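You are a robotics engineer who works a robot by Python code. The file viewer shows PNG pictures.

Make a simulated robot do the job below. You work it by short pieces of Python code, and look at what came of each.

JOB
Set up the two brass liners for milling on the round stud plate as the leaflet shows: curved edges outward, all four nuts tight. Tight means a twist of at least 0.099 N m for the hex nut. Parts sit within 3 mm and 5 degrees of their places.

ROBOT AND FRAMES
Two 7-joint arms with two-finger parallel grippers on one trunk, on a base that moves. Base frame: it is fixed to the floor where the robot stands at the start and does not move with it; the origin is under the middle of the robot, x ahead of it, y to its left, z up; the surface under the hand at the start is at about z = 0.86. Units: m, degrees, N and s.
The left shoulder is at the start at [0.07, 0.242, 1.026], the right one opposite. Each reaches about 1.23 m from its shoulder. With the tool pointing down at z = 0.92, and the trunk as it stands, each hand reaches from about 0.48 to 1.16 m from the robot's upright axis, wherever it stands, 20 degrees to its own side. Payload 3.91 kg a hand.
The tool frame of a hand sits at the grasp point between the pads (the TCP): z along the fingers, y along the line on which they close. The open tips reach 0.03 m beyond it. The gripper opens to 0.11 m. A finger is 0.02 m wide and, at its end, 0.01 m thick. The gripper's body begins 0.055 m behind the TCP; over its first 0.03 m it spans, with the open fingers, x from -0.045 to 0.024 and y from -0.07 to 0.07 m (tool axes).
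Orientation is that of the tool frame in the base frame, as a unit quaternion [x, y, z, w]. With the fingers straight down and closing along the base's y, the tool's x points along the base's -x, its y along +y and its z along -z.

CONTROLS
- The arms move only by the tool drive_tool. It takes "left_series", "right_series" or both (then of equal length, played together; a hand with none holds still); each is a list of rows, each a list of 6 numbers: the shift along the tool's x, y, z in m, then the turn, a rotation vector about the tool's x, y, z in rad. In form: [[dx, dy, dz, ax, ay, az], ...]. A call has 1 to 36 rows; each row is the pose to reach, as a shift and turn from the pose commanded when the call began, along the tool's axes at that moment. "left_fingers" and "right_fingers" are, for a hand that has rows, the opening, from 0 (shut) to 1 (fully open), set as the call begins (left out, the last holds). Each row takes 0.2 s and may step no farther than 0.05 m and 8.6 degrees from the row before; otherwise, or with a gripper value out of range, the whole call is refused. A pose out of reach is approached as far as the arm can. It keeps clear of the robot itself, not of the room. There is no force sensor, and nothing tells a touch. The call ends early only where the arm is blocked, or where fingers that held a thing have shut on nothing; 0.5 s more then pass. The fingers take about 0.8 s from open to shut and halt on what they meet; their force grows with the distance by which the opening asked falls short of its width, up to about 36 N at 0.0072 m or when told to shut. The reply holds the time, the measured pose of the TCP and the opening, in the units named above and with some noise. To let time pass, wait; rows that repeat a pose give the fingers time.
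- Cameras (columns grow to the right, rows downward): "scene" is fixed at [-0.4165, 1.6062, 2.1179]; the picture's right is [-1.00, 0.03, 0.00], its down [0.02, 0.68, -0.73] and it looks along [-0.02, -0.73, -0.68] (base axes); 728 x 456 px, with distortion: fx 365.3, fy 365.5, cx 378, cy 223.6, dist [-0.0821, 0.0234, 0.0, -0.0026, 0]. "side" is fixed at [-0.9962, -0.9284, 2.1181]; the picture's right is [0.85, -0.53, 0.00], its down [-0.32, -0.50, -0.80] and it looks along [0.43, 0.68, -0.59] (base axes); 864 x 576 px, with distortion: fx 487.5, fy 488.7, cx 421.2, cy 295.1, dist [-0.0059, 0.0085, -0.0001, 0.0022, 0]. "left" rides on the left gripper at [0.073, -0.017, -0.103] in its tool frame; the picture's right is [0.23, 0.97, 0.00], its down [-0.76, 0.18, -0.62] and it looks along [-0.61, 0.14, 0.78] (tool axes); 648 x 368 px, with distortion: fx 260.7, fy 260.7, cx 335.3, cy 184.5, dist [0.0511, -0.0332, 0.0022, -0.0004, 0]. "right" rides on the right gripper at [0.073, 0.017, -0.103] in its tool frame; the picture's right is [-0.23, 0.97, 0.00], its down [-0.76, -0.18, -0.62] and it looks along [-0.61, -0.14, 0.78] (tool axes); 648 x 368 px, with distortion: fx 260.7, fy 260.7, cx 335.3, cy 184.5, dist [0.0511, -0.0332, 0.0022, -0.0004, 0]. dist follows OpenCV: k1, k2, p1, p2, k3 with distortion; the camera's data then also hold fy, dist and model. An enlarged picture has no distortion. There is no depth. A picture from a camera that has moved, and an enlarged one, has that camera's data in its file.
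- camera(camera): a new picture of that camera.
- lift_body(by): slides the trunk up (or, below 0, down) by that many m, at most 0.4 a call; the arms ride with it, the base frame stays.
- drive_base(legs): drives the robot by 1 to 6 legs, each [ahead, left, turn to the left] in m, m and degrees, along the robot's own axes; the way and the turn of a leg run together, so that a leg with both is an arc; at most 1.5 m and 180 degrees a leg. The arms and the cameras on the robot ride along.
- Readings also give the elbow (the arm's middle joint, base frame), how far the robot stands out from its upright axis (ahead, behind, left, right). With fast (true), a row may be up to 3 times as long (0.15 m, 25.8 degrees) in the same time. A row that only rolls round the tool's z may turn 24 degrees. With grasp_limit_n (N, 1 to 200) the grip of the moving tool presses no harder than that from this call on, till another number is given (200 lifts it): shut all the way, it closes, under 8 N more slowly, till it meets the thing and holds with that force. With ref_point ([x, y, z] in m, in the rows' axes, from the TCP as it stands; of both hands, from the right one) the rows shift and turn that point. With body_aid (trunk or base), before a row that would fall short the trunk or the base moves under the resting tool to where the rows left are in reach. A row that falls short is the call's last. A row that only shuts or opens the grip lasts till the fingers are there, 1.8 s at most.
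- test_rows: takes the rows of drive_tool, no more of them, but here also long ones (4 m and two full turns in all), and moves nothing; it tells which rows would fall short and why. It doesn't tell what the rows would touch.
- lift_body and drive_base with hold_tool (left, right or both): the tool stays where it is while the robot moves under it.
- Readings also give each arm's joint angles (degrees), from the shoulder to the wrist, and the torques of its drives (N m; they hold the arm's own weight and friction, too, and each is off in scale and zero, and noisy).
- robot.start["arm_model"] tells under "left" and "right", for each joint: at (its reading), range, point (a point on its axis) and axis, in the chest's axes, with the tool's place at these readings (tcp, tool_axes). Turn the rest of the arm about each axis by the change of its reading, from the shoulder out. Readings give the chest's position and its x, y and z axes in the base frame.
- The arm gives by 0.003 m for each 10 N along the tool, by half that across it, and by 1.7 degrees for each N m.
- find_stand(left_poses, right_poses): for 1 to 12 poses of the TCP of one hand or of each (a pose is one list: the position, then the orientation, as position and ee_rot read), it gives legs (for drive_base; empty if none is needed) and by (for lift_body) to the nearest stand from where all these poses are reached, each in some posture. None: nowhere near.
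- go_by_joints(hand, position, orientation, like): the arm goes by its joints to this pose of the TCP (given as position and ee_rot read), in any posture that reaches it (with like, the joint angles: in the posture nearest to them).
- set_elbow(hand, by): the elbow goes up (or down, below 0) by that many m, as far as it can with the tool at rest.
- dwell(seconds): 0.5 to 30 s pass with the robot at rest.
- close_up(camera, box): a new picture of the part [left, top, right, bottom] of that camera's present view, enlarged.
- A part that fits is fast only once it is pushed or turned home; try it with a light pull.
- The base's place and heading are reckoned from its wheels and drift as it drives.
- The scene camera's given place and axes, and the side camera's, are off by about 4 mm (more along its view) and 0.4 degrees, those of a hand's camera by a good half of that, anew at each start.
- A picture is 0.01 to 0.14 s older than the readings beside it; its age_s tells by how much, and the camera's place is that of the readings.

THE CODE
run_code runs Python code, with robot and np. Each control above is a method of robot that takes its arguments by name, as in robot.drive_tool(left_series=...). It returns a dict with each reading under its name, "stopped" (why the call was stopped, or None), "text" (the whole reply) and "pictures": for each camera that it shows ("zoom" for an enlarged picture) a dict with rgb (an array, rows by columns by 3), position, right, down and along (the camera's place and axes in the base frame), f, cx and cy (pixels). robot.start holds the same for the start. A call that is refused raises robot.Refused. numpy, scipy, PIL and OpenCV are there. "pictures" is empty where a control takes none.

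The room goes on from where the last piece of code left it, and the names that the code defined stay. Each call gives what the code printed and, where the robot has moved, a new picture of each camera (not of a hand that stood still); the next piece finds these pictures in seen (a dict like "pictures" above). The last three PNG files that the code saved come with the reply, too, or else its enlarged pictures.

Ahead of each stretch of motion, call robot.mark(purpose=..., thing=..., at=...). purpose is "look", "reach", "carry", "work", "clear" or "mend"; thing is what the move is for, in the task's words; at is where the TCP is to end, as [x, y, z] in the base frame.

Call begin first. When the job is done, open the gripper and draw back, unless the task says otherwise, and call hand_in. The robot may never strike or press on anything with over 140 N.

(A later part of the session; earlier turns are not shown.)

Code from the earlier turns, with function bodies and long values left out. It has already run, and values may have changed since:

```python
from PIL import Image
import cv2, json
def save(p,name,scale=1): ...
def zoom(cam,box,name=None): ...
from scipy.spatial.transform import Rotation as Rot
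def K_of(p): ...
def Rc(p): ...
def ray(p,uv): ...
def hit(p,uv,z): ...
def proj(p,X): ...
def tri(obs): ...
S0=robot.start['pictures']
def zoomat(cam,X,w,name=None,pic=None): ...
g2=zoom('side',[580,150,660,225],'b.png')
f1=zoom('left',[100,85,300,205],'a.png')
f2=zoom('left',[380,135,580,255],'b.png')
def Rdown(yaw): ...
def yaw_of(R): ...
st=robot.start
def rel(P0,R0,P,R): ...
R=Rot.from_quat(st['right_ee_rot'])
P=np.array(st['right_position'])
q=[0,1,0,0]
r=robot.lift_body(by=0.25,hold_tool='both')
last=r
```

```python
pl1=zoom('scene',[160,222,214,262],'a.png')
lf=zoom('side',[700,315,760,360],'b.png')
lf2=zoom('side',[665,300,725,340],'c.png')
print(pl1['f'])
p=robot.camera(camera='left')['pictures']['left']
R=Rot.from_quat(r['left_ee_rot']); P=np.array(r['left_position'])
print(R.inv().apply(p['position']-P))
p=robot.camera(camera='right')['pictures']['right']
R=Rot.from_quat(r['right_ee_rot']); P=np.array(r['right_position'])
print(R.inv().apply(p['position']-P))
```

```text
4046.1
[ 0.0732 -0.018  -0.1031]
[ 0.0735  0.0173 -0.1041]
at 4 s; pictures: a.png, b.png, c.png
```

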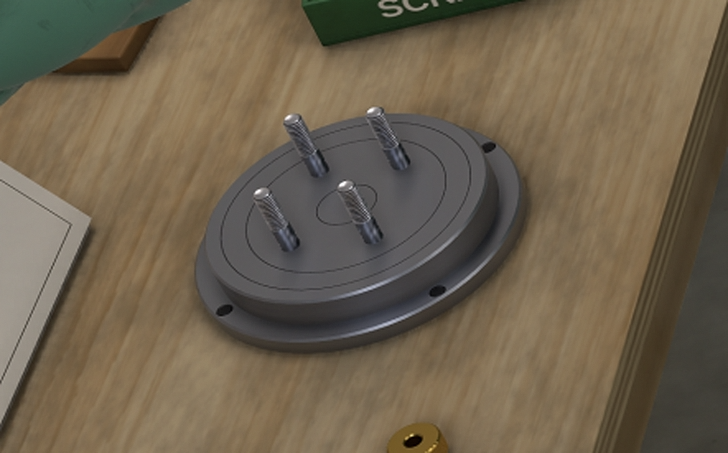

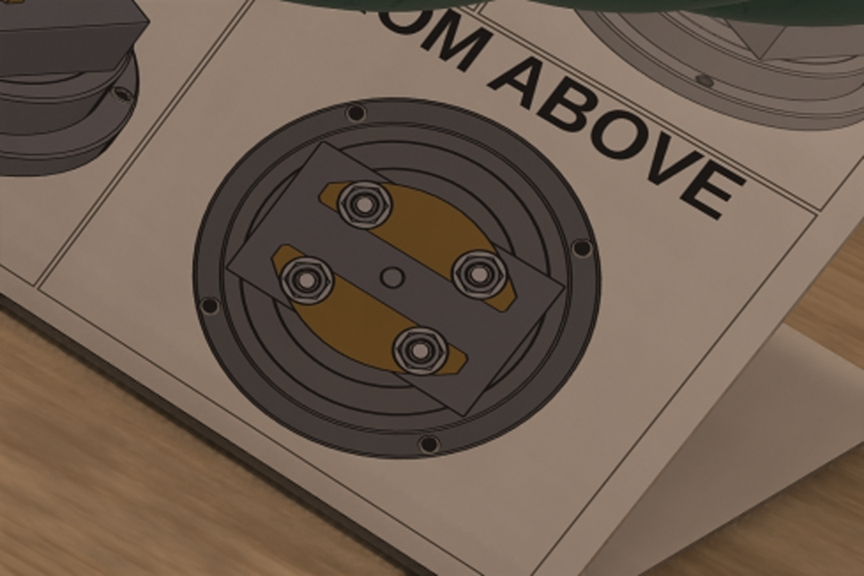

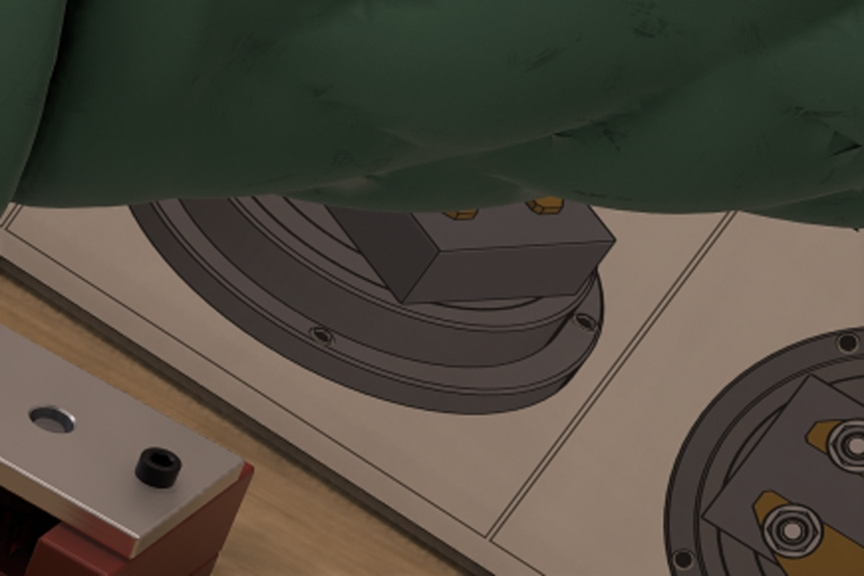

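```python
sb=hit(pl1,[(319,170),(398,163),(288,244),(371,238)],0.885); print(sb,sb.mean(0))
print(np.linalg.norm(sb[0]-sb[1]),np.linalg.norm(sb[0]-sb[2]),np.degrees(np.arctan2(*(sb[2]-sb[0])[1::-1])))
def mount(s):
    al=np.array([-0.6057,0.1435*s,0.7826]); al/=np.linalg.norm(al)
    ri=np.array([0.2283*s,0.9736,0.0]); ri-=al*(ri@al); ri/=np.linalg.norm(ri)
    return np.array([0.073,-0.017*s,-0.103]),np.stack([ri,np.cross(al,ri),al],1)
MOUNT={'left':mount(1),'right':mount(-1)}
def tool_of(p,h):
    t,M=MOUNT[h]; R=Rot.from_matrix(Rc(p)@M.T); return np.array(p['position'])-R.apply(t),R
def pic(h): return robot.camera(camera=h)['pictures'][h]
def now(h): return tool_of(pic(h),h)
LOG=[]
cmd={h:now(h) for h in ('left','right')}
def show(h,r):
    P,R=now(h); Pc,Rc_=cmd[h]
    LOG.append((h,P,R,Pc,Rc_,{k:v for k,v in r.items() if k not in('pictures','text')}))
    print(h,'t',r['time'],'P',P,'yaw %.2f'%yaw_of(R),'err mm',np.round((P-Pc)*1e3,2),'rot',np.round((R*Rc_.inv()).as_rotvec(degrees=True),2),'w',r[h+'_width'],'stopped',r['stopped'])
    print('   q',r[h+'_joint angles'],'tau',r[h+'_joint torques'],'elbow',r[h+'_elbow'])
def play(h,poses,fing=None,**kw):
    global last
    P0,R0=cmd[h]
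    rows=[rel(P0,R0,P,R) for P,R in poses]
    a={h+'_series':rows}
    if fing is not None: a[h+'_fingers']=float(min(1,fing/0.11))
    r=robot.drive_tool(**a,**kw); last=r
    cmd[h]=(np.array(poses[-1][0],float),poses[-1][1])
    show(h,r)
    if r['stopped']: print(r['text'])
    return r
def path(h,wps,v=0.035,w=7.0,rnd=0.03,endv=None,start=None):
    """wps: list of (x,y,z,yaw), yaw continuous from the present; rounded corners, eased"""
    P0,R0=start or cmd[h]; y0=yaw_of(R0); y0+=360*round((wps[0][3]-y0)/360)
    k=v/w
    W=np.array([list(P0)+[y0]]+[list(x) for x in wps],float); W[:,3]*=k
    pts=[W[0]]
    for i in range(1,len(W)-1):
        a_,b_=W[i-1]-W[i],W[i+1]-W[i]; la,lb=np.linalg.norm(a_),np.linalg.norm(b_)
        d=min(rnd,la/2,lb/2); A,B=W[i]+a_/la*d,W[i]+b_/lb*d
        for t in np.linspace(0,1,9): pts.append((1-t)**2*A+2*t*(1-t)*W[i]+t*t*B)
    pts.append(W[-1]); pts=np.array(pts); D=np.diff(pts,axis=0)
    s=np.r_[0,np.cumsum(np.maximum(np.linalg.norm(D[:,:3],axis=1),abs(D[:,3]))+1e-12)]; L=s[-1]
    g=np.linspace(0,L,400); v0=min(v,0.008); v1=min(v,endv or 0.006); acc=0.012
    vel=np.minimum(v,np.minimum(np.sqrt(v0**2+2*acc*g),np.sqrt(v1**2+2*acc*(L-g))))
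    T=np.r_[0,np.cumsum(np.diff(g)/vel[1:])]; n=max(1,int(np.ceil(T[-1])))
    ss=np.interp(np.arange(1,n+1)/n*T[-1],T,g)
    Q=np.stack([np.interp(ss,s,pts[:,j]) for j in range(4)],1)
    return [(q[:3],Rdown(q[3]/k)) for q in Q]
def go(h,wps,fing=None,v=0.035,w=7.0,rnd=0.03,endv=None,test=True,**kw):
    poses=path(h,wps,v,w,rnd,endv)
    assert len(poses)<=36,len(poses)
    if test:
        t=robot.test_rows(**{h+'_series':[rel(*cmd[h],P,R) for P,R in poses]})['text']
        assert t.startswith('every row'),t
    return play(h,poses,fing,**kw)
print(cmd['left'][0],cmd['left'][1].as_quat())
robot.mark(purpose='reach',thing='spacer block',at=[0.753,0.025,0.895])
r=go('left',[(0.80,0.25,1.116,-8),(0.745,0.17,1.06,-86)])
V1=pic('left')
```

```text
[[0.4934 0.3473 0.885 ]
 [0.4609 0.344  0.885 ]
 [0.4902 0.3916 0.885 ]
 [0.4565 0.389  0.885 ]] [0.4753 0.368  0.885 ]
0.032640202509244244 0.04436460253990444 94.10831369858208
[0.8231 0.3252 1.1163] [ 0.0007  1.     -0.0001 -0.0006]
left t 8.7 P [0.7439 0.1688 1.0621] yaw -85.88 err mm [-1.09 -1.22  2.11] rot [-0.07  0.22  0.12] w 0.1102 stopped None
   q [80.6, 44.7, -79.9, 108.9, 84.4, -95.2, -22.5] tau [41.76, 0.58, 20.18, 3.5, -0.43, 0.39, -0.4] elbow [0.4753, 0.5954, 1.2157]
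at 9 s; pictures: scene, left, side
```

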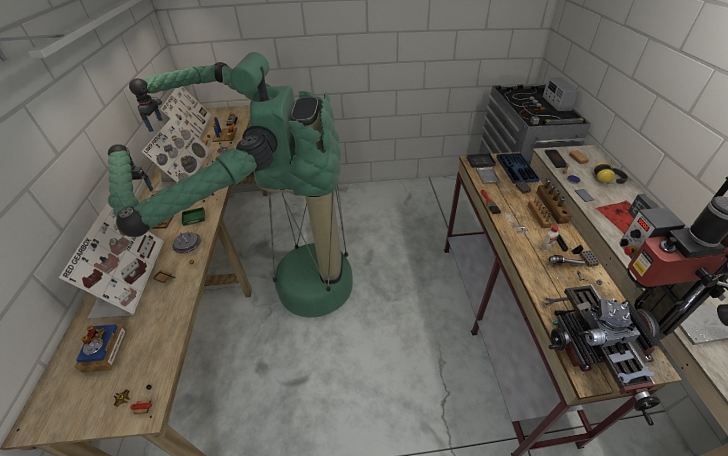

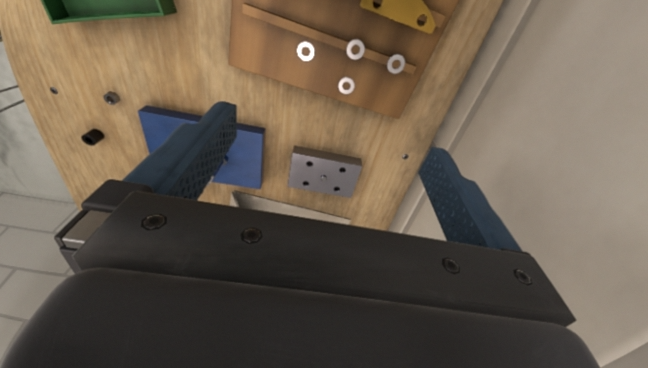

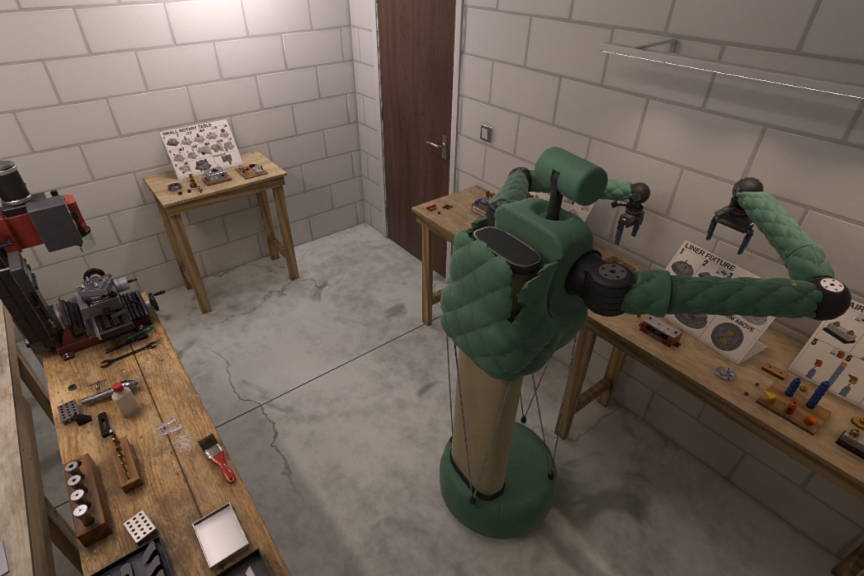

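```python
v1b=zoom('left',[270,140,380,202],'a.png')
v1w=zoom('left',[290,30,416,100],'b.png')
v1l=zoom('left',[345,0,453,61],'c.png')
v1n=zoom('left',[30,75,160,150])
v1s=zoom('left',[360,125,468,186])
print(hit(V1,[(309,164),(342,170),(305,183),(336,189)],0.878))
```

```text
[[0.7459 0.0449 0.878 ]
 [0.7906 0.0488 0.878 ]
 [0.7482 0.0121 0.878 ]
 [0.7929 0.0147 0.878 ]]
at 9 s; pictures: a.png, b.png, c.png
```

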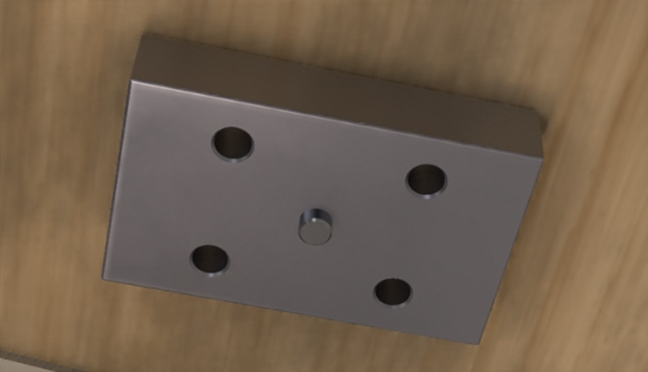

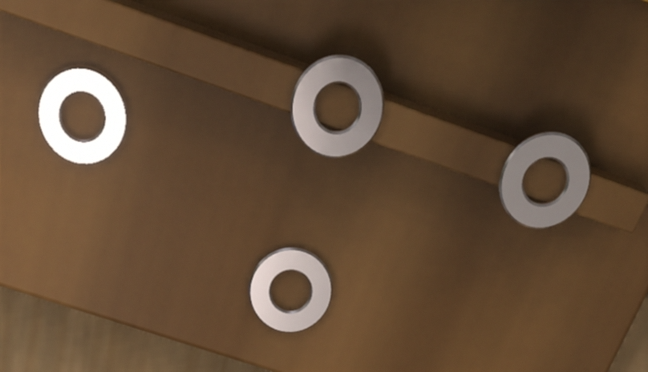

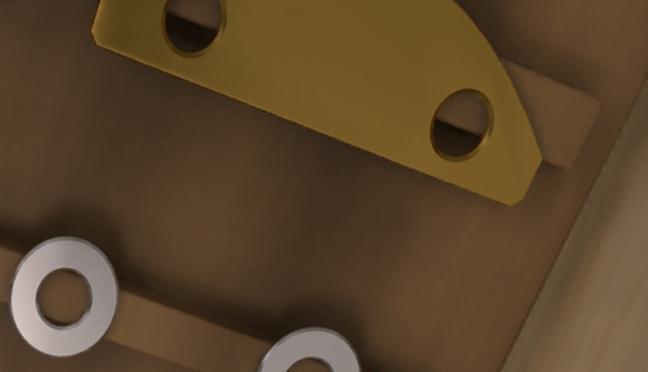

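```python
print(hit(v1b,[(131,81),(543,158),(480,344),(103,278)],0.878))
print(hit(v1b,[(233,145),(427,181),(210,260),(393,292)],0.878))
print(hit(v1b,[(143,33),(540,108)],0.86))
r=go('left',[(0.768,0.05,1.0,-86),(0.770,0.031,0.945,-86)])
V2=pic('left')
v2b=zoom('left',[215,30,465,170],'a.png')
```

```text
[[ 0.7216  0.0547  0.878 ]
 [ 0.8143  0.0627  0.878 ]
 [ 0.8195  0.0057  0.878 ]
 [ 0.7262 -0.0016  0.878 ]]
[[0.7468 0.0451 0.878 ]
 [0.7914 0.0488 0.878 ]
 [0.7495 0.0115 0.878 ]
 [0.7939 0.0152 0.878 ]]
[[0.7216 0.0564 0.86  ]
 [0.8143 0.0646 0.86  ]]
left t 11.5 P [0.7689 0.0319 0.9475] yaw -85.91 err mm [-1.09  0.89  2.52] rot [-0.06  0.14  0.09] w 0.1102 stopped None
   q [75.0, 30.2, -84.3, 99.2, 76.5, -89.9, -17.4] tau [45.23, -0.41, 19.74, 5.8, -0.5, 0.52, -0.42] elbow [0.5411, 0.4826, 1.1545]
at 12 s; pictures: scene, left, side, a.png
```

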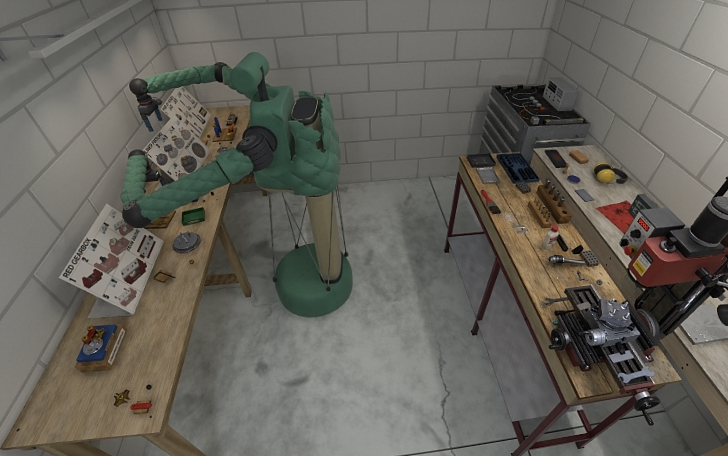

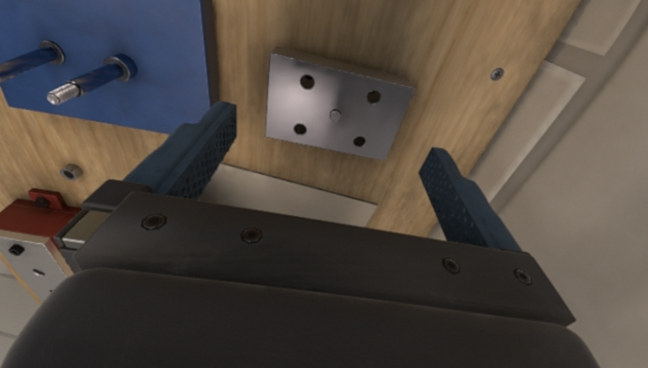

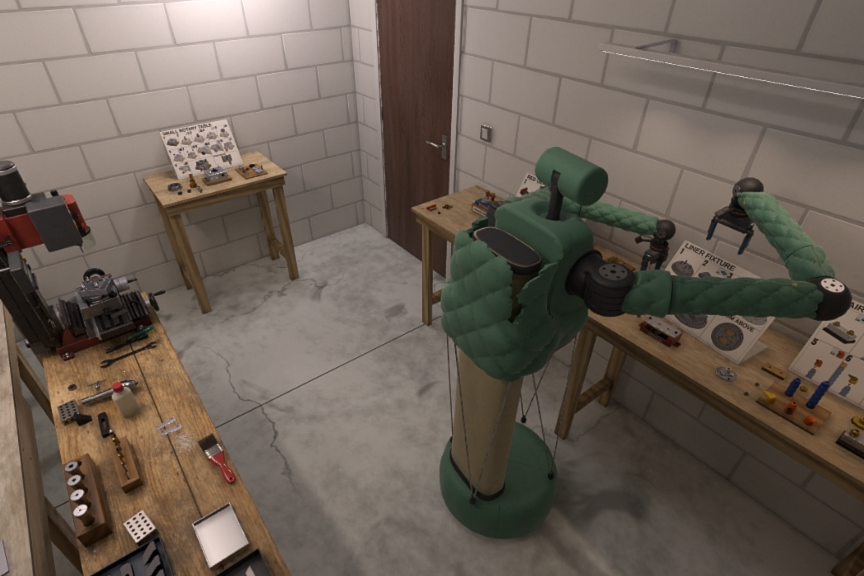

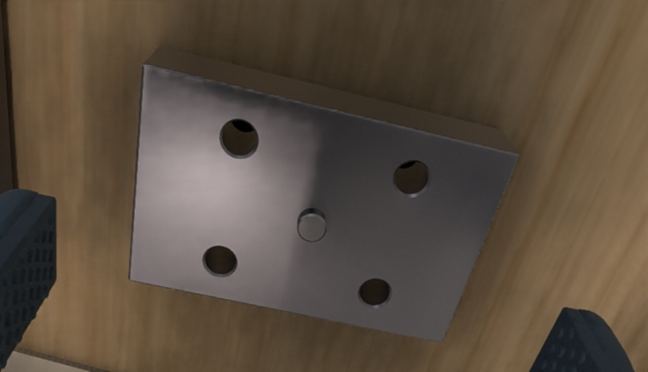

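```python
for u,v in [((131,81),(143,64)),((543,158),(518,154)),((480,344),(443,340)),((103,278),(129,279)),((233,145),(239.5,138.5)),((427,181),(411,178)),((210,260),(220,261.5)),((393,292),(375,293)),((143,33),(159,46)),((540,108),(503,130)),((315,232),(311.5,228))]:
    print(*tri([(v1b,u),(v2b,v)]))
print('screw',*tri([(V1,(405,156.5)),(V2,(497,74))]))
v2h=zoom('left',[275,65,400,160],'a.png')
v2n=zoom('left',[20,140,128,201],'b.png')
v2s=zoom('left',[440,45,548,106])
sc=zoom('scene',[80,170,200,260],'c.png')
print(hit(V2,(69,172),0.868))
```

```text
[0.7215 0.0588 0.8844] [0.0001 0.0001]
[0.8125 0.065  0.8813] [0.0008 0.0008]
[0.8169 0.0103 0.8828] [0.001 0.001]
[0.7261 0.0055 0.8864] [0. 0.]
[0.7459 0.0496 0.8847] [0.0003 0.0003]
[0.7893 0.0523 0.883 ] [0.0008 0.0008]
[0.7485 0.0174 0.8856] [0.0003 0.0003]
[0.7919 0.0195 0.8833] [0.0006 0.0006]
[0.7215 0.0584 0.8636] [0.0002 0.0002]
[0.8136 0.0647 0.86  ] [0.0007 0.0007]
[0.7687 0.0348 0.8885] [0.0005 0.0005]
screw [0.8691 0.0852 0.8611] [0.0006 0.0006]
[ 0.5706 -0.0891  0.868 ]
at 12 s; pictures: a.png, b.png, c.png
```

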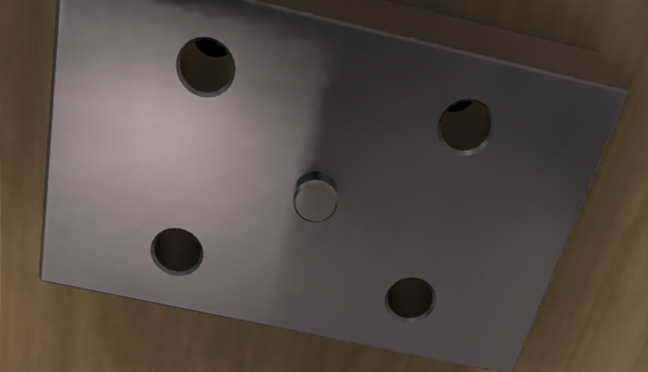

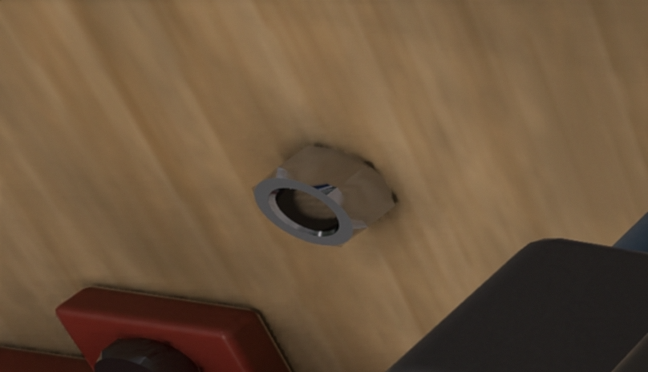

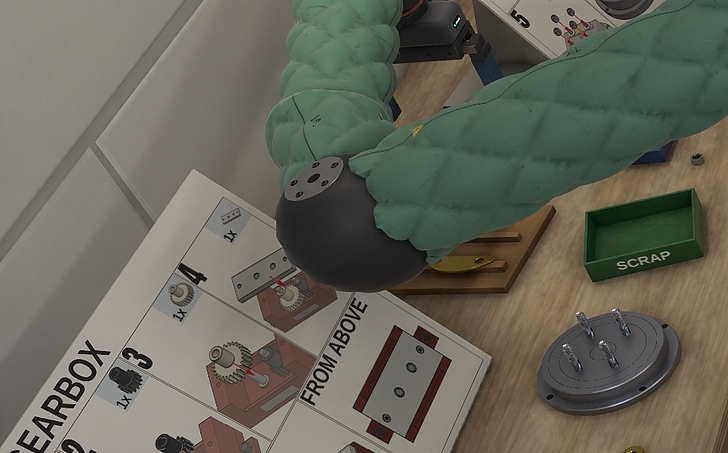

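```python
from scipy.ndimage import map_coordinates, gaussian_filter, gaussian_filter1d
from scipy.optimize import least_squares
def pproj(p,X):
    X=np.asarray(X,float)
    if p.get('dist') is not None: return proj(p,X.reshape(-1,3)).reshape(X.shape[:-1]+(2,))
    c=(X-p['position'])@Rc(p)
    return np.stack([p['f']*c[...,0]/c[...,2]+p['cx'],p.get('fy',p['f'])*c[...,1]/c[...,2]+p['cy']],-1)
def samp(p,X,sig=0.6):
    uv=pproj(p,X); im=p['rgb'].astype(float)
    return np.stack([map_coordinates(gaussian_filter(im[...,k],sig),[uv[...,1],uv[...,0]],order=1,cval=np.nan) for k in range(3)],-1)
def ortho(p,C,half,n=700,grid=0.005,circles=(),polys=(),gain=1.0,gamma=0.75):
    """top view, +x up, +y left"""
    t=np.linspace(half,-half,n); X,Y=np.meshgrid(C[0]+t,C[1]+t,indexing='ij')
    im=np.nan_to_num(samp(p,np.stack([X,Y,np.full_like(X,C[2])],-1),0.3))
    im=np.ascontiguousarray(np.clip(255*(im*gain/255)**gamma,0,255).astype('uint8'))
    f=lambda x,y:((C[1]+half-y)/(2*half)*(n-1),(C[0]+half-x)/(2*half)*(n-1))
    if grid:
        for x in np.arange(np.ceil((C[0]-half)/grid),(C[0]+half)/grid)*grid:
            v=int(round(f(x,0)[1])); cv2.line(im,(0,v),(8,v),(255,255,0),1); cv2.putText(im,'%.0f'%(x*1e3),(10,v+4),0,0.35,(255,255,0),1)
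        for y in np.arange(np.ceil((C[1]-half)/grid),(C[1]+half)/grid)*grid:
            u=int(round(f(0,y)[0])); cv2.line(im,(u,0),(u,8),(255,255,0),1); cv2.putText(im,'%.0f'%(y*1e3),(u-10,20),0,0.35,(255,255,0),1)
    for (x,y,r_) in circles:
        for a_ in np.linspace(0,2*np.pi,36,endpoint=False):
            u,v=f(x+r_*np.cos(a_),y+r_*np.sin(a_)); cv2.circle(im,(int(u*16),int(v*16)),12,(0,255,0),-1,cv2.LINE_AA,4)
    for pl in polys:
        cv2.polylines(im,[np.array([f(*q[:2]) for q in pl]).__mul__(16).astype(np.int32)],True,(255,60,60),1,cv2.LINE_AA,4)
    return im
def put(ims,name,cols=None):
    if not isinstance(ims,(list,tuple)): ims=[ims]
    cols=cols or len(ims); ims=list(ims)+[np.zeros_like(ims[0])]*(-len(ims)%cols)
    Image.fromarray(np.vstack([np.hstack(ims[i:i+cols]) for i in range(0,len(ims),cols)])).save(name)
def fitc(p,C,r,tol=0.0012,sign=0,arc=(0,360),fixr=False,it=3,n=120):
    C=np.array(C,float); a=np.radians(np.linspace(*arc,n,endpoint=False)); U=np.c_[np.cos(a),np.sin(a),0*a]
    for k in range(it):
        t=np.linspace(-tol,tol,81)
        I=samp(p,C+U[:,None,:]*(r+t)[None,:,None]); ok=~np.isnan(I).any((1,2)); I=np.nan_to_num(I)
        G=gaussian_filter1d(I,max(1,0.00006/(t[1]-t[0])),axis=1,order=1,mode='nearest')
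        g=np.linalg.norm(G,axis=2) if sign==0 else sign*G.sum(2)
        j=g.argmax(1); ok&=(j>0)&(j<80); pts=(C+U*(r+t[j])[:,None])[ok,:2]
        fn=lambda x:(np.linalg.norm(pts-x[:2]*1e-3,axis=1)-(r if fixr else x[2]*1e-3))*1e3
        s=least_squares(fn,np.r_[C[:2],r]*1e3,loss='cauchy',f_scale=0.06)
        C[:2]=s.x[:2]*1e-3; r=r if fixr else s.x[2]*1e-3; tol=max(tol*0.6,0.0002)
    return C,r,(np.abs(s.fun)<0.08).sum()/n
ims=[]
for p,uvs in ((v1b,[(233,145),(427,181),(210,260),(393,292)]),(v2h,[(206,67),(465,127),(177,252),(411,299)])):
    for uv in uvs:
        C=hit(p,uv,0.882); C2,r_,q=fitc(p,C,0.0047,0.0003); print(C,C2,r_,q)
        ims.append(ortho(p,C2,0.007,300,0.002,[(C2[0],C2[1],r_)],gain=1.5))
put(ims,'a.png',4)
```

```text
[0.7464 0.0478 0.882 ] [0.7463 0.0478 0.882 ] 0.0047603321821209025 0.975
[0.7904 0.0515 0.882 ] [0.7902 0.0513 0.882 ] 0.004769899460692577 0.9583333333333334
[0.7491 0.0147 0.882 ] [0.749  0.0144 0.882 ] 0.004756257518560226 0.9333333333333333
[0.7929 0.0183 0.882 ] [0.7928 0.0184 0.882 ] 0.004351574942435013 0.875
[0.7456 0.0485 0.882 ] [0.7455 0.0485 0.882 ] 0.004713920481742876 1.0
[0.7888 0.0519 0.882 ] [0.789  0.0519 0.882 ] 0.004742483462390795 0.925
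[0.7483 0.0155 0.882 ] [0.7482 0.0154 0.882 ] 0.0047004737418315755 1.0
[0.7917 0.0191 0.882 ] [0.7916 0.0188 0.882 ] 0.0047246849441707935 0.9833333333333333
at 12 s; pictures: a.png
```

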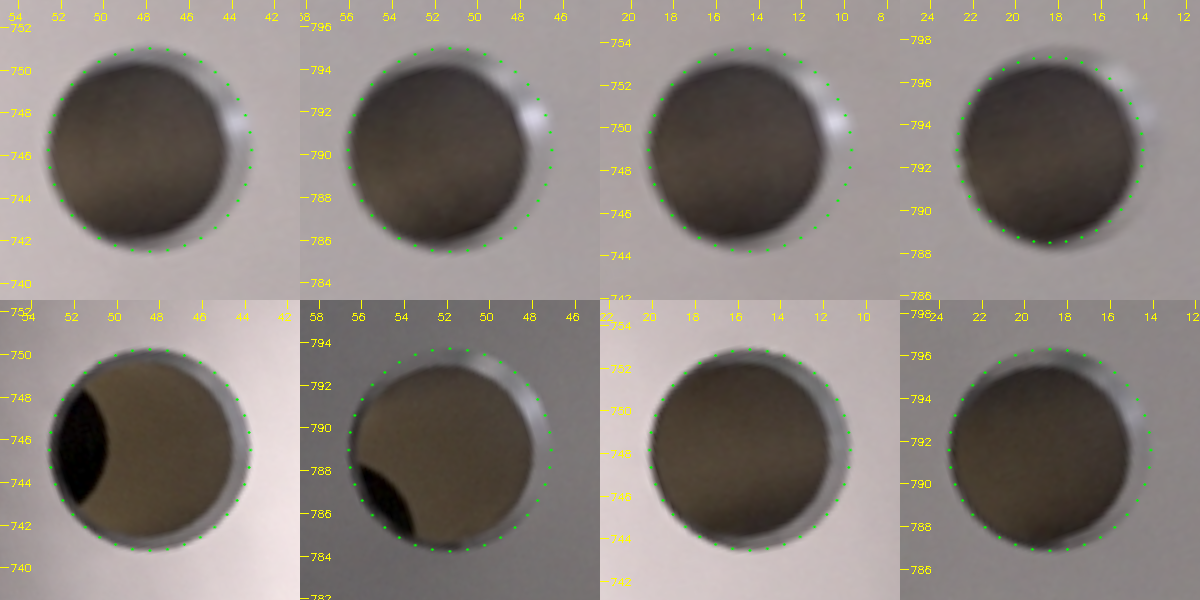

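```python
OBS=[]  # (name, hand, camera data, centre pixel, radius/height)
def meta(p): return {k:v for k,v in p.items() if k!='rgb'}
def addobs(name,h,p,C,r_=None):
    OBS.append((name,h,meta(p),pproj(p,np.array(C)),None if r_ is None else r_/(p['position'][2]-C[2])))
for p,uvs in ((v1b,[(233,145),(427,181),(210,260),(393,293)]),(v2h,[(206,67),(465,127),(177,252),(411,299)])):
    for i,uv in enumerate(uvs):
        C2,r_,q=fitc(p,hit(p,uv,0.882),0.00478,0.00022); print(C2,r_,q)
        if r_>0.0046: addobs('bh%d'%i,'left',p,C2,r_)
def aim(h,x,y,z,yaw):
    P,R=now(h); e=P-cmd[h][0]; ey=(yaw_of(R)-yaw_of(cmd[h][1])+180)%360-180
    return (x-e[0],y-e[1],z-e[2],yaw-ey)
r=go('left',[aim('left',0.7682,0.0335,0.897,-85.5)],v=0.02)
v3h=zoom('left',[250,90,420,210],'a.png')
v3s=zoomat('left',[0.8691,0.0852,0.861],108)
for i,C in enumerate([[0.7455,0.0485,0.882],[0.789,0.0519,0.882],[0.7482,0.0154,0.882],[0.7916,0.0188,0.882]]):
    print(fitc(v3h,C,0.0047,0.0008))
```

```text
[0.7463 0.0478 0.882 ] 0.0047614655303931976 0.9666666666666667
[0.7902 0.0513 0.882 ] 0.004775902567816246 0.95
[0.749  0.0144 0.882 ] 0.004761804425790794 0.95
[0.7929 0.0179 0.882 ] 0.004759848075863789 0.9416666666666667
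[0.7455 0.0485 0.882 ] 0.004713935649353898 1.0
[0.789  0.0519 0.882 ] 0.0047423797257623145 0.9333333333333333
[0.7482 0.0154 0.882 ] 0.004700356031042561 1.0
[0.7916 0.0188 0.882 ] 0.004725511819180782 0.9666666666666667
left t 12.7 P [0.7685 0.0317 0.8967] yaw -85.93 err mm [-0.82 -0.88  2.26] rot [-0.03  0.26 -0.34] w 0.1102 stopped None
   q [72.5, 29.9, -86.3, 97.5, 73.9, -86.8, -18.2] tau [45.55, -0.62, 20.05, 6.2, -0.48, 0.47, -0.39] elbow [0.5366, 0.4798, 1.1294]
(array([0.7452, 0.0478, 0.882 ]), np.float64(0.004865036814232154), np.float64(0.39166666666666666))
(array([0.7885, 0.0511, 0.882 ]), np.float64(0.00480383561311163), np.float64(0.43333333333333335))
(array([0.7475, 0.0146, 0.882 ]), np.float64(0.004342364252146696), np.float64(0.6666666666666666))
(array([0.7906, 0.018 , 0.882 ]), np.float64(0.004462296638048172), np.float64(0.5333333333333333))
at 13 s; pictures: scene, left, side, a.png
```

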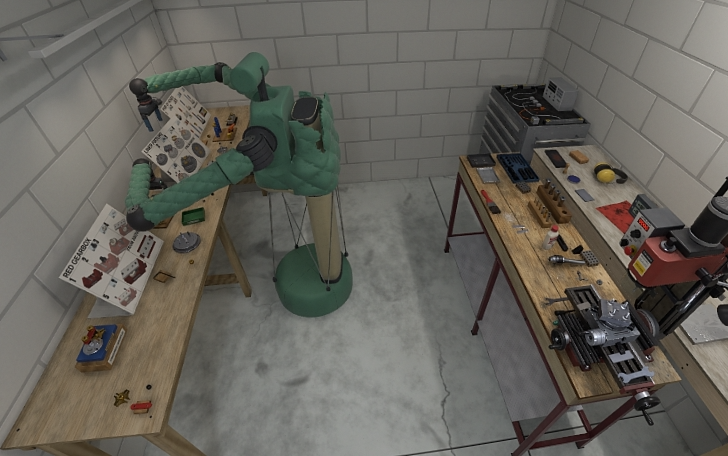

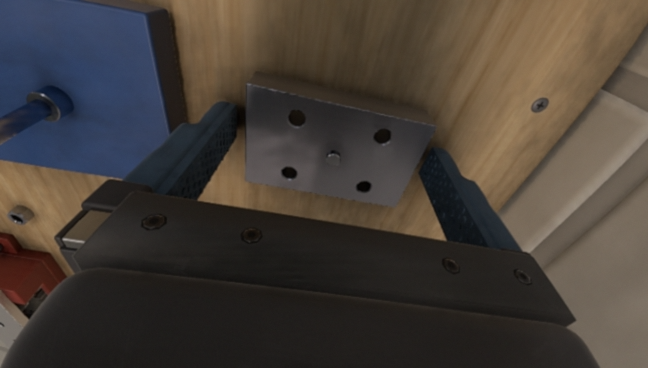

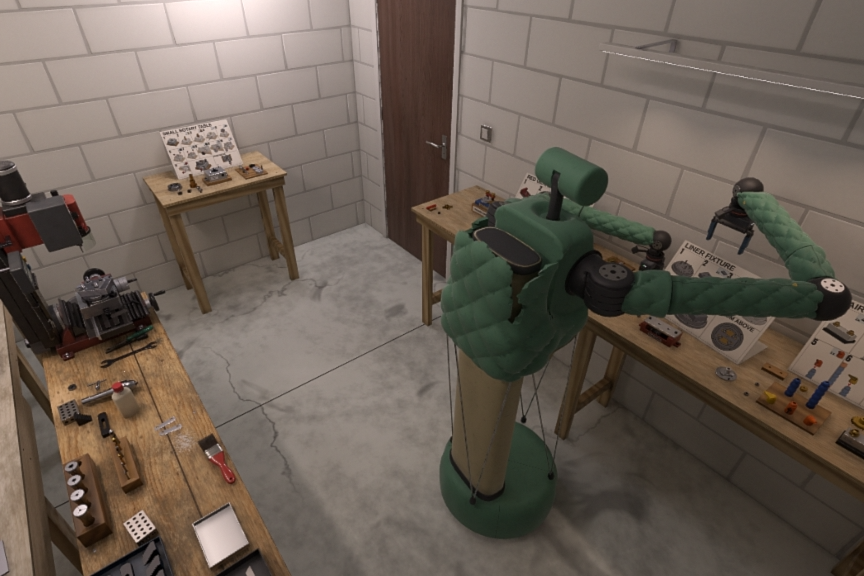

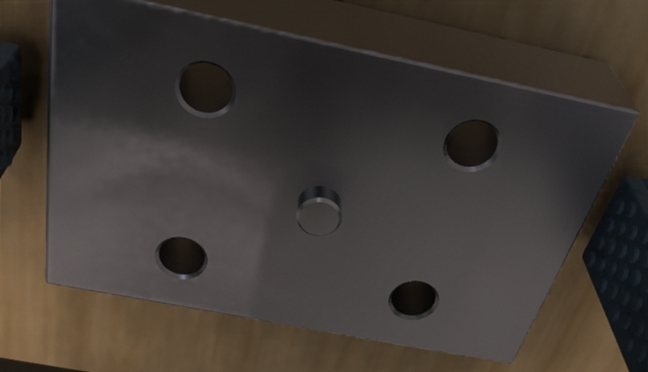

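```python
def findc(p,C,r,search=0.0015,tol=0.00025,sign=0,arc=(0,360),fixr=False):
    """coarse search for a circle of about radius r, then fit"""
    C=np.array(C,float); half=r+search+0.0005; res=0.00005; n=int(2*half/res)|1
    t=(np.arange(n)-n//2)*res; X,Y=np.meshgrid(C[0]+t,C[1]+t,indexing='ij')
    I=samp(p,np.stack([X,Y,np.full_like(X,C[2])],-1))
    gx=np.nan_to_num(gaussian_filter(I,(1.5,1.5,0),order=(1,0,0))); gy=np.nan_to_num(gaussian_filter(I,(1.5,1.5,0),order=(0,1,0)))
    m=int(search/res); S=np.zeros((2*m+1,2*m+1))
    for a_ in np.radians(np.linspace(*arc,90,endpoint=False)):
        i=n//2+int(round(r*np.cos(a_)/res)); j=n//2+int(round(r*np.sin(a_)/res))
        g=gx[i-m:i+m+1,j-m:j+m+1]*np.cos(a_)+gy[i-m:i+m+1,j-m:j+m+1]*np.sin(a_)
        g=np.linalg.norm(g,axis=2) if sign==0 else np.maximum(0,sign*g.sum(2))
        S+=np.log1p(g)
    i,j=np.unravel_index(S.argmax(),S.shape); C[0]+=(i-m)*res; C[1]+=(j-m)*res
    return fitc(p,C,r,tol,sign,arc,fixr)
for i,C in enumerate([[0.7455,0.0485,0.882],[0.789,0.0519,0.882],[0.7482,0.0154,0.882],[0.7916,0.0188,0.882]]):
    C2,r_,q=findc(v3h,C,0.0047); print(C2,r_,q); addobs('bh%d'%i,'left',v3h,C2,r_)
ims=[]
for p in (v1s,v2s,v3s):
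    C2,r_,q=findc(p,[0.8691,0.0852,0.861],0.0045,0.003,0.0005); print('screw',C2,r_,q); ims.append(ortho(p,C2,0.007,300,0.002,[(C2[0],C2[1],r_)]))
put(ims,'b.png')
def grip(h,w,**kw): return play(h,[cmd[h]],w,**kw)
r=grip('left',0.0)
v4h=zoom('left',[250,90,420,210],'a.png')
for i,C in enumerate([[0.7455,0.0485,0.882],[0.789,0.0519,0.882],[0.7482,0.0154,0.882],[0.7916,0.0188,0.882]]):
    C2,r_,q=findc(v4h,C,0.0047,0.002); print(C2,r_,q)
print(r['left_position'])
```

```text
[0.7446 0.0468 0.882 ] 0.00472933372713161 0.9833333333333333
[0.788  0.0502 0.882 ] 0.004736874367128005 0.9083333333333333
[0.7472 0.0138 0.882 ] 0.004696722855516303 0.9916666666666667
[0.7906 0.0172 0.882 ] 0.004691415255813964 0.9916666666666667
screw [0.8703 0.0847 0.861 ] 0.004337001812460448 1.0
screw [0.8687 0.0852 0.861 ] 0.004316755657541518 1.0
screw [0.8679 0.0833 0.861 ] 0.004321969480834101 1.0
left t 13.8 P [0.77   0.0327 0.8952] yaw -85.38 err mm [0.66 0.06 0.69] rot [-0.02  0.15  0.21] w 0.094 stopped None
   q [72.4, 29.9, -86.2, 97.5, 73.8, -86.8, -17.7] tau [47.56, -0.94, 20.48, 7.32, -0.64, 0.31, -0.36] elbow [0.5359, 0.4829, 1.134]
[0.7469 0.0482 0.882 ] 0.004690912718915455 0.9666666666666667
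[0.7899 0.0516 0.882 ] 0.004707720312707566 0.9416666666666667
[0.7496 0.0156 0.882 ] 0.004652859883045684 0.9916666666666667
[0.7926 0.0189 0.882 ] 0.004653739079755515 0.9833333333333333
[0.7705, 0.0328, 0.8961]
at 14 s; pictures: scene, left, side, b.png, a.png
```

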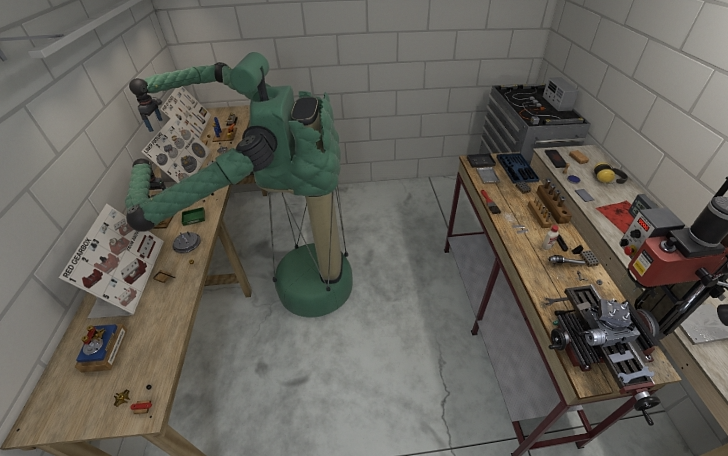

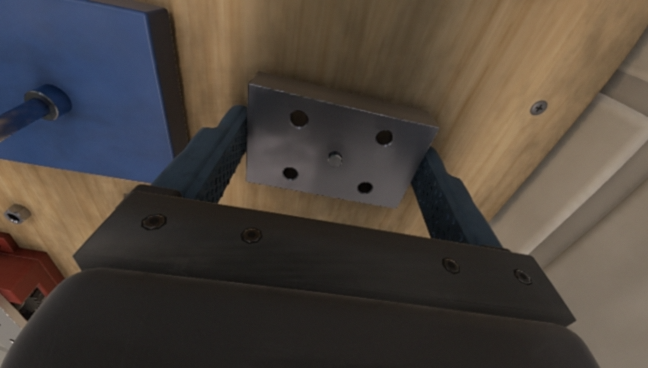

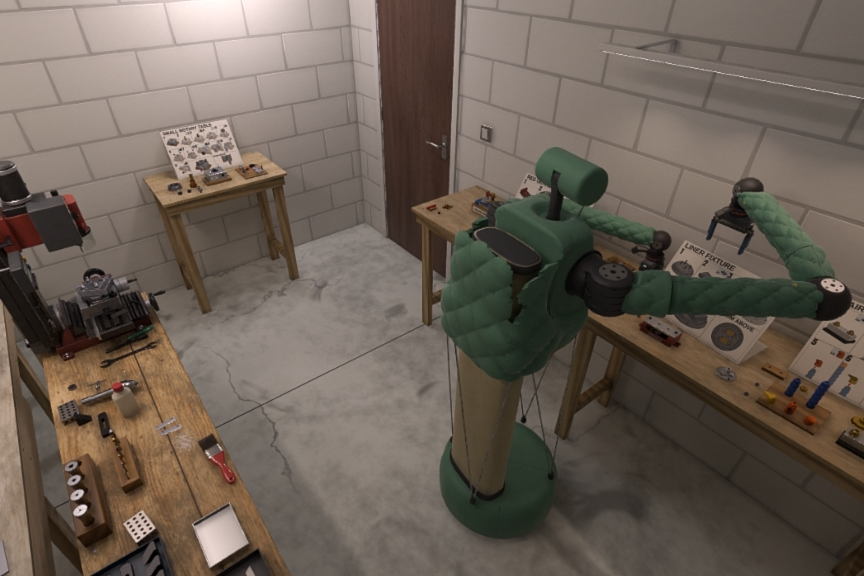

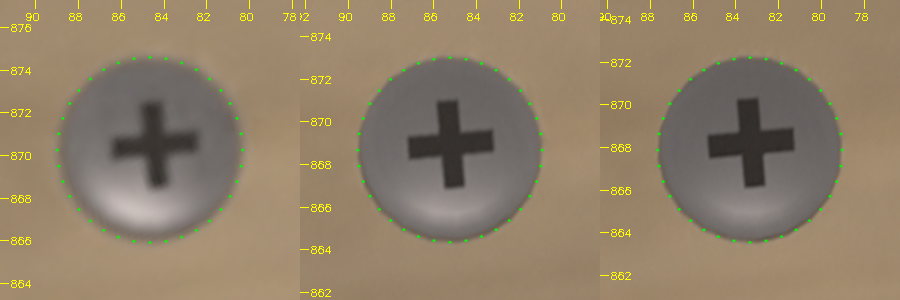

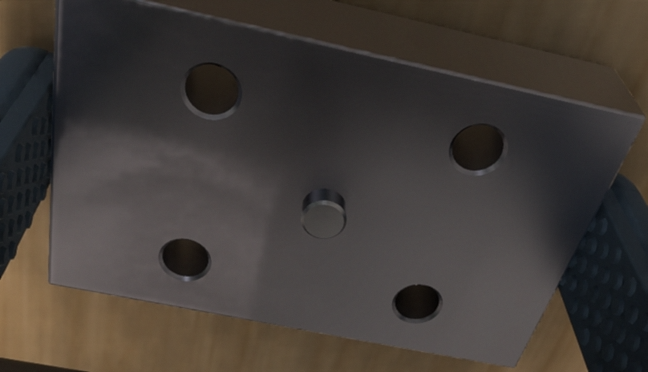

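```python
CAL={h:(MOUNT[h][0].copy(),MOUNT[h][1].copy()) for h in MOUNT}
def repose(p,h,P,R):
    t,M=CAL[h]; q=dict(p); A=R.as_matrix()@M
    q['position']=np.array(P)+R.apply(t); q['right'],q['down'],q['along']=A[:,0],A[:,1],A[:,2]; return q
v4s=zoomat('left',[0.8691,0.0852,0.861],108)
for k,(ps,ph) in enumerate(((v1s,v1b),(v2s,v2h),(v3s,v3h),(v4s,v4h))):
    h,P,R,Pc,Rcm,rd=LOG[k]
    print('cam-cmd',(P-Pc)*1e3,'read-cmd',(np.array(rd['left_position'])-Pc)*1e3,(Rot.from_quat(rd['left_ee_rot'])*Rcm.inv()).as_rotvec(degrees=True),rd['chest position'],rd['chest axes'][0])
    print('  screw',findc(repose(ps,'left',Pc,Rcm),[0.8695,0.0852,0.859],0.0043,0.003))
    for C in ([0.7465,0.0485,0.880],[0.7926,0.0188,0.880]):
        print('  hole',findc(repose(ph,'left',Pc,Rcm),C,0.0047,0.003))
```

```text
cam-cmd [-1.0948 -1.2234  2.1083] read-cmd [-0.5 -1.   2.3] [0.     0.     0.1342] [0.0138, 0.0011, 1.2749] [0.9999, 0.0, -0.0102]
  screw (array([0.8721, 0.0858, 0.859 ]), np.float64(0.004343469249887877), np.float64(0.9916666666666667))
  hole (array([0.7478, 0.0495, 0.88  ]), np.float64(0.004755871009315675), np.float64(0.9916666666666667))
  hole (array([0.7943, 0.0193, 0.88  ]), np.float64(0.004755440076906459), np.float64(0.9583333333333334))
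cam-cmd [-1.0935  0.8862  2.5231] read-cmd [-0.3 -0.5  3.1] [-0.0057  0.162   0.1342] [0.0124, -0.0011, 1.2761] [0.9999, 0.0, -0.0106]
  screw (array([0.8699, 0.0843, 0.859 ]), np.float64(0.004315295670897321), np.float64(1.0))
  hole (array([0.7468, 0.0479, 0.88  ]), np.float64(0.004697219137747113), np.float64(1.0))
  hole (array([0.7927, 0.0182, 0.88  ]), np.float64(0.0047114037175432265), np.float64(0.9833333333333333))
cam-cmd [-0.8237 -0.8819  2.2644] read-cmd [ 1.0065 -0.2138  2.0231] [-0.0062  0.162  -0.2736] [0.0124, -0.0011, 1.2756] [0.9999, 0.0, -0.0106]
  screw (array([0.8688, 0.0848, 0.859 ]), np.float64(0.004337437672205879), np.float64(1.0))
  hole (array([0.7454, 0.0477, 0.88  ]), np.float64(0.0047137890226913726), np.float64(0.9833333333333333))
  hole (array([0.7915, 0.0183, 0.88  ]), np.float64(0.0046881192892759575), np.float64(0.9916666666666667))
cam-cmd [0.6602 0.0557 0.6891] read-cmd [1.2065 0.1862 1.6231] [0.0778 0.084  0.29  ] [0.0126, -0.0012, 1.2756] [0.9999, 0.0, -0.0108]
  screw (array([0.8693, 0.0834, 0.859 ]), np.float64(0.004350570660087999), np.float64(1.0))
  hole (array([0.7464, 0.0477, 0.88  ]), np.float64(0.004740747070712749), np.float64(0.975))
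  hole (array([0.7924, 0.0178, 0.88  ]), np.float64(0.0047101663322970866), np.float64(0.9833333333333333))
at 14 s; pictures: 076_zoom.png
```

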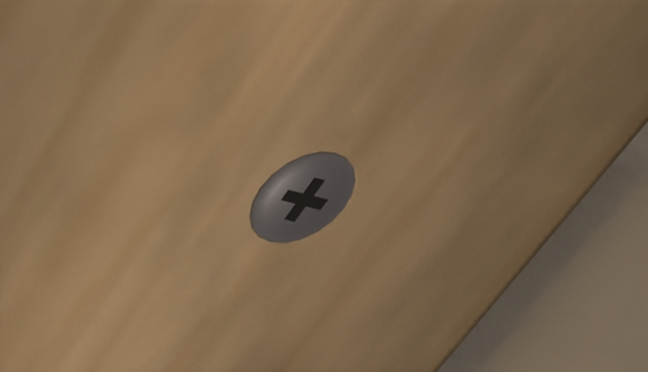

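```python
robot.mark(purpose='carry',thing='spacer block',at=[0.492,0.372,0.92])
r=go('left',[(0.769,0.036,0.96,-85.6),(0.70,0.15,1.02,-62),(0.52,0.335,1.025,4)],rnd=0.05)
V5=pic('left')
```

```text
left t 17.9 P [0.5192 0.3368 1.0268] yaw 3.76 err mm [-0.77  1.82  1.77] rot [-0.02 -0.06 -0.24] w 0.094 stopped None
   q [69.1, 74.9, -74.8, 136.9, 82.2, -90.4, 65.2] tau [22.43, 8.53, 17.29, 4.38, -0.31, 0.51, -0.37] elbow [0.2384, 0.7557, 1.2252]
at 18 s; pictures: scene, left, side
```

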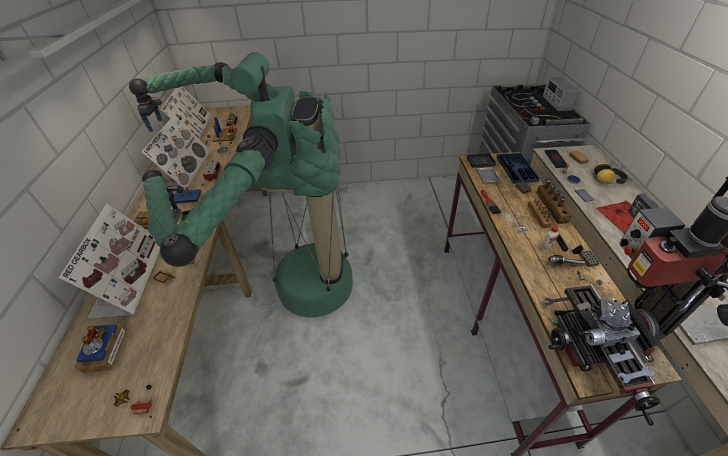

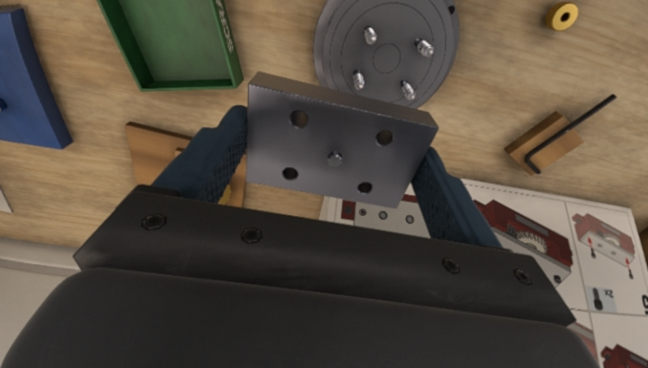

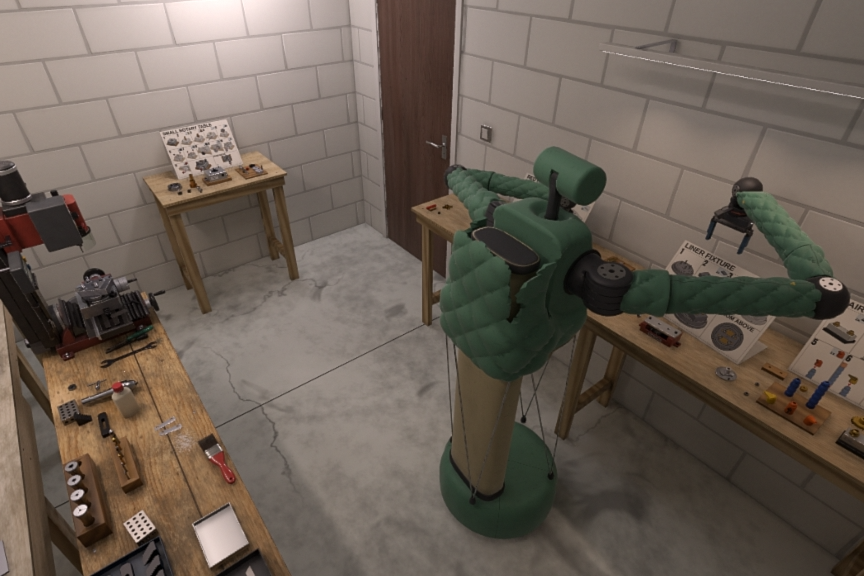

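```python
def mosaic(h,box,mag=6.0):
    """one undistorted picture stitched from sharp enlargements"""
    l,t,r_,b_=box; w,hh=108,61
    nx=max(1,int(np.ceil((r_-l-w)/(w*0.9)))+1); ny=max(1,int(np.ceil((b_-t-hh)/(hh*0.9)))+1)
    tiles=[zoom(h,[float(x),float(y),float(x+w),float(y+hh)]) for x in np.linspace(l,max(l,r_-w),nx) for y in np.linspace(t,max(t,b_-hh),ny)]
    f=260.7*mag; cx=(335.3-l)*mag; cy=(184.5-t)*mag; W,H=int((r_-l)*mag),int((b_-t)*mag)
    acc=np.zeros((H,W,3)); wt=np.zeros((H,W,1))
    for p in tiles:
        s=f/p['f']; A=np.array([[s,0,cx-s*p['cx']],[0,s,cy-s*p['cy']]])
        h_,w_=p['rgb'].shape[:2]; m=np.minimum(np.minimum(np.arange(h_),np.arange(h_)[::-1])[:,None],np.minimum(np.arange(w_),np.arange(w_)[::-1])[None,:]).astype('float32')
        m=cv2.warpAffine(np.clip(m-2,0,40),A,(W,H))[...,None]
        acc+=m*cv2.warpAffine(p['rgb'].astype('float32'),A,(W,H),flags=cv2.INTER_CUBIC); wt+=m
    q=meta(tiles[0]); q.update(f=f,cx=cx,cy=cy,rgb=np.clip(acc/np.maximum(wt,1e-6),0,255).astype('uint8')); return q
def bright(p,name,gamma=0.7):
    Image.fromarray((255*(p['rgb']/255.)**gamma).astype('uint8')).save(name)
m5=mosaic('left',[305,0,470,115]); bright(m5,'a.png')
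m5b=mosaic('left',[230,65,450,215]); bright(m5b,'b.png')
put(ortho(m5,[0.492,0.372,0.882],0.075,900,0.01),'c.png')
```

```text
at 18 s; pictures: a.png, b.png, c.png
```

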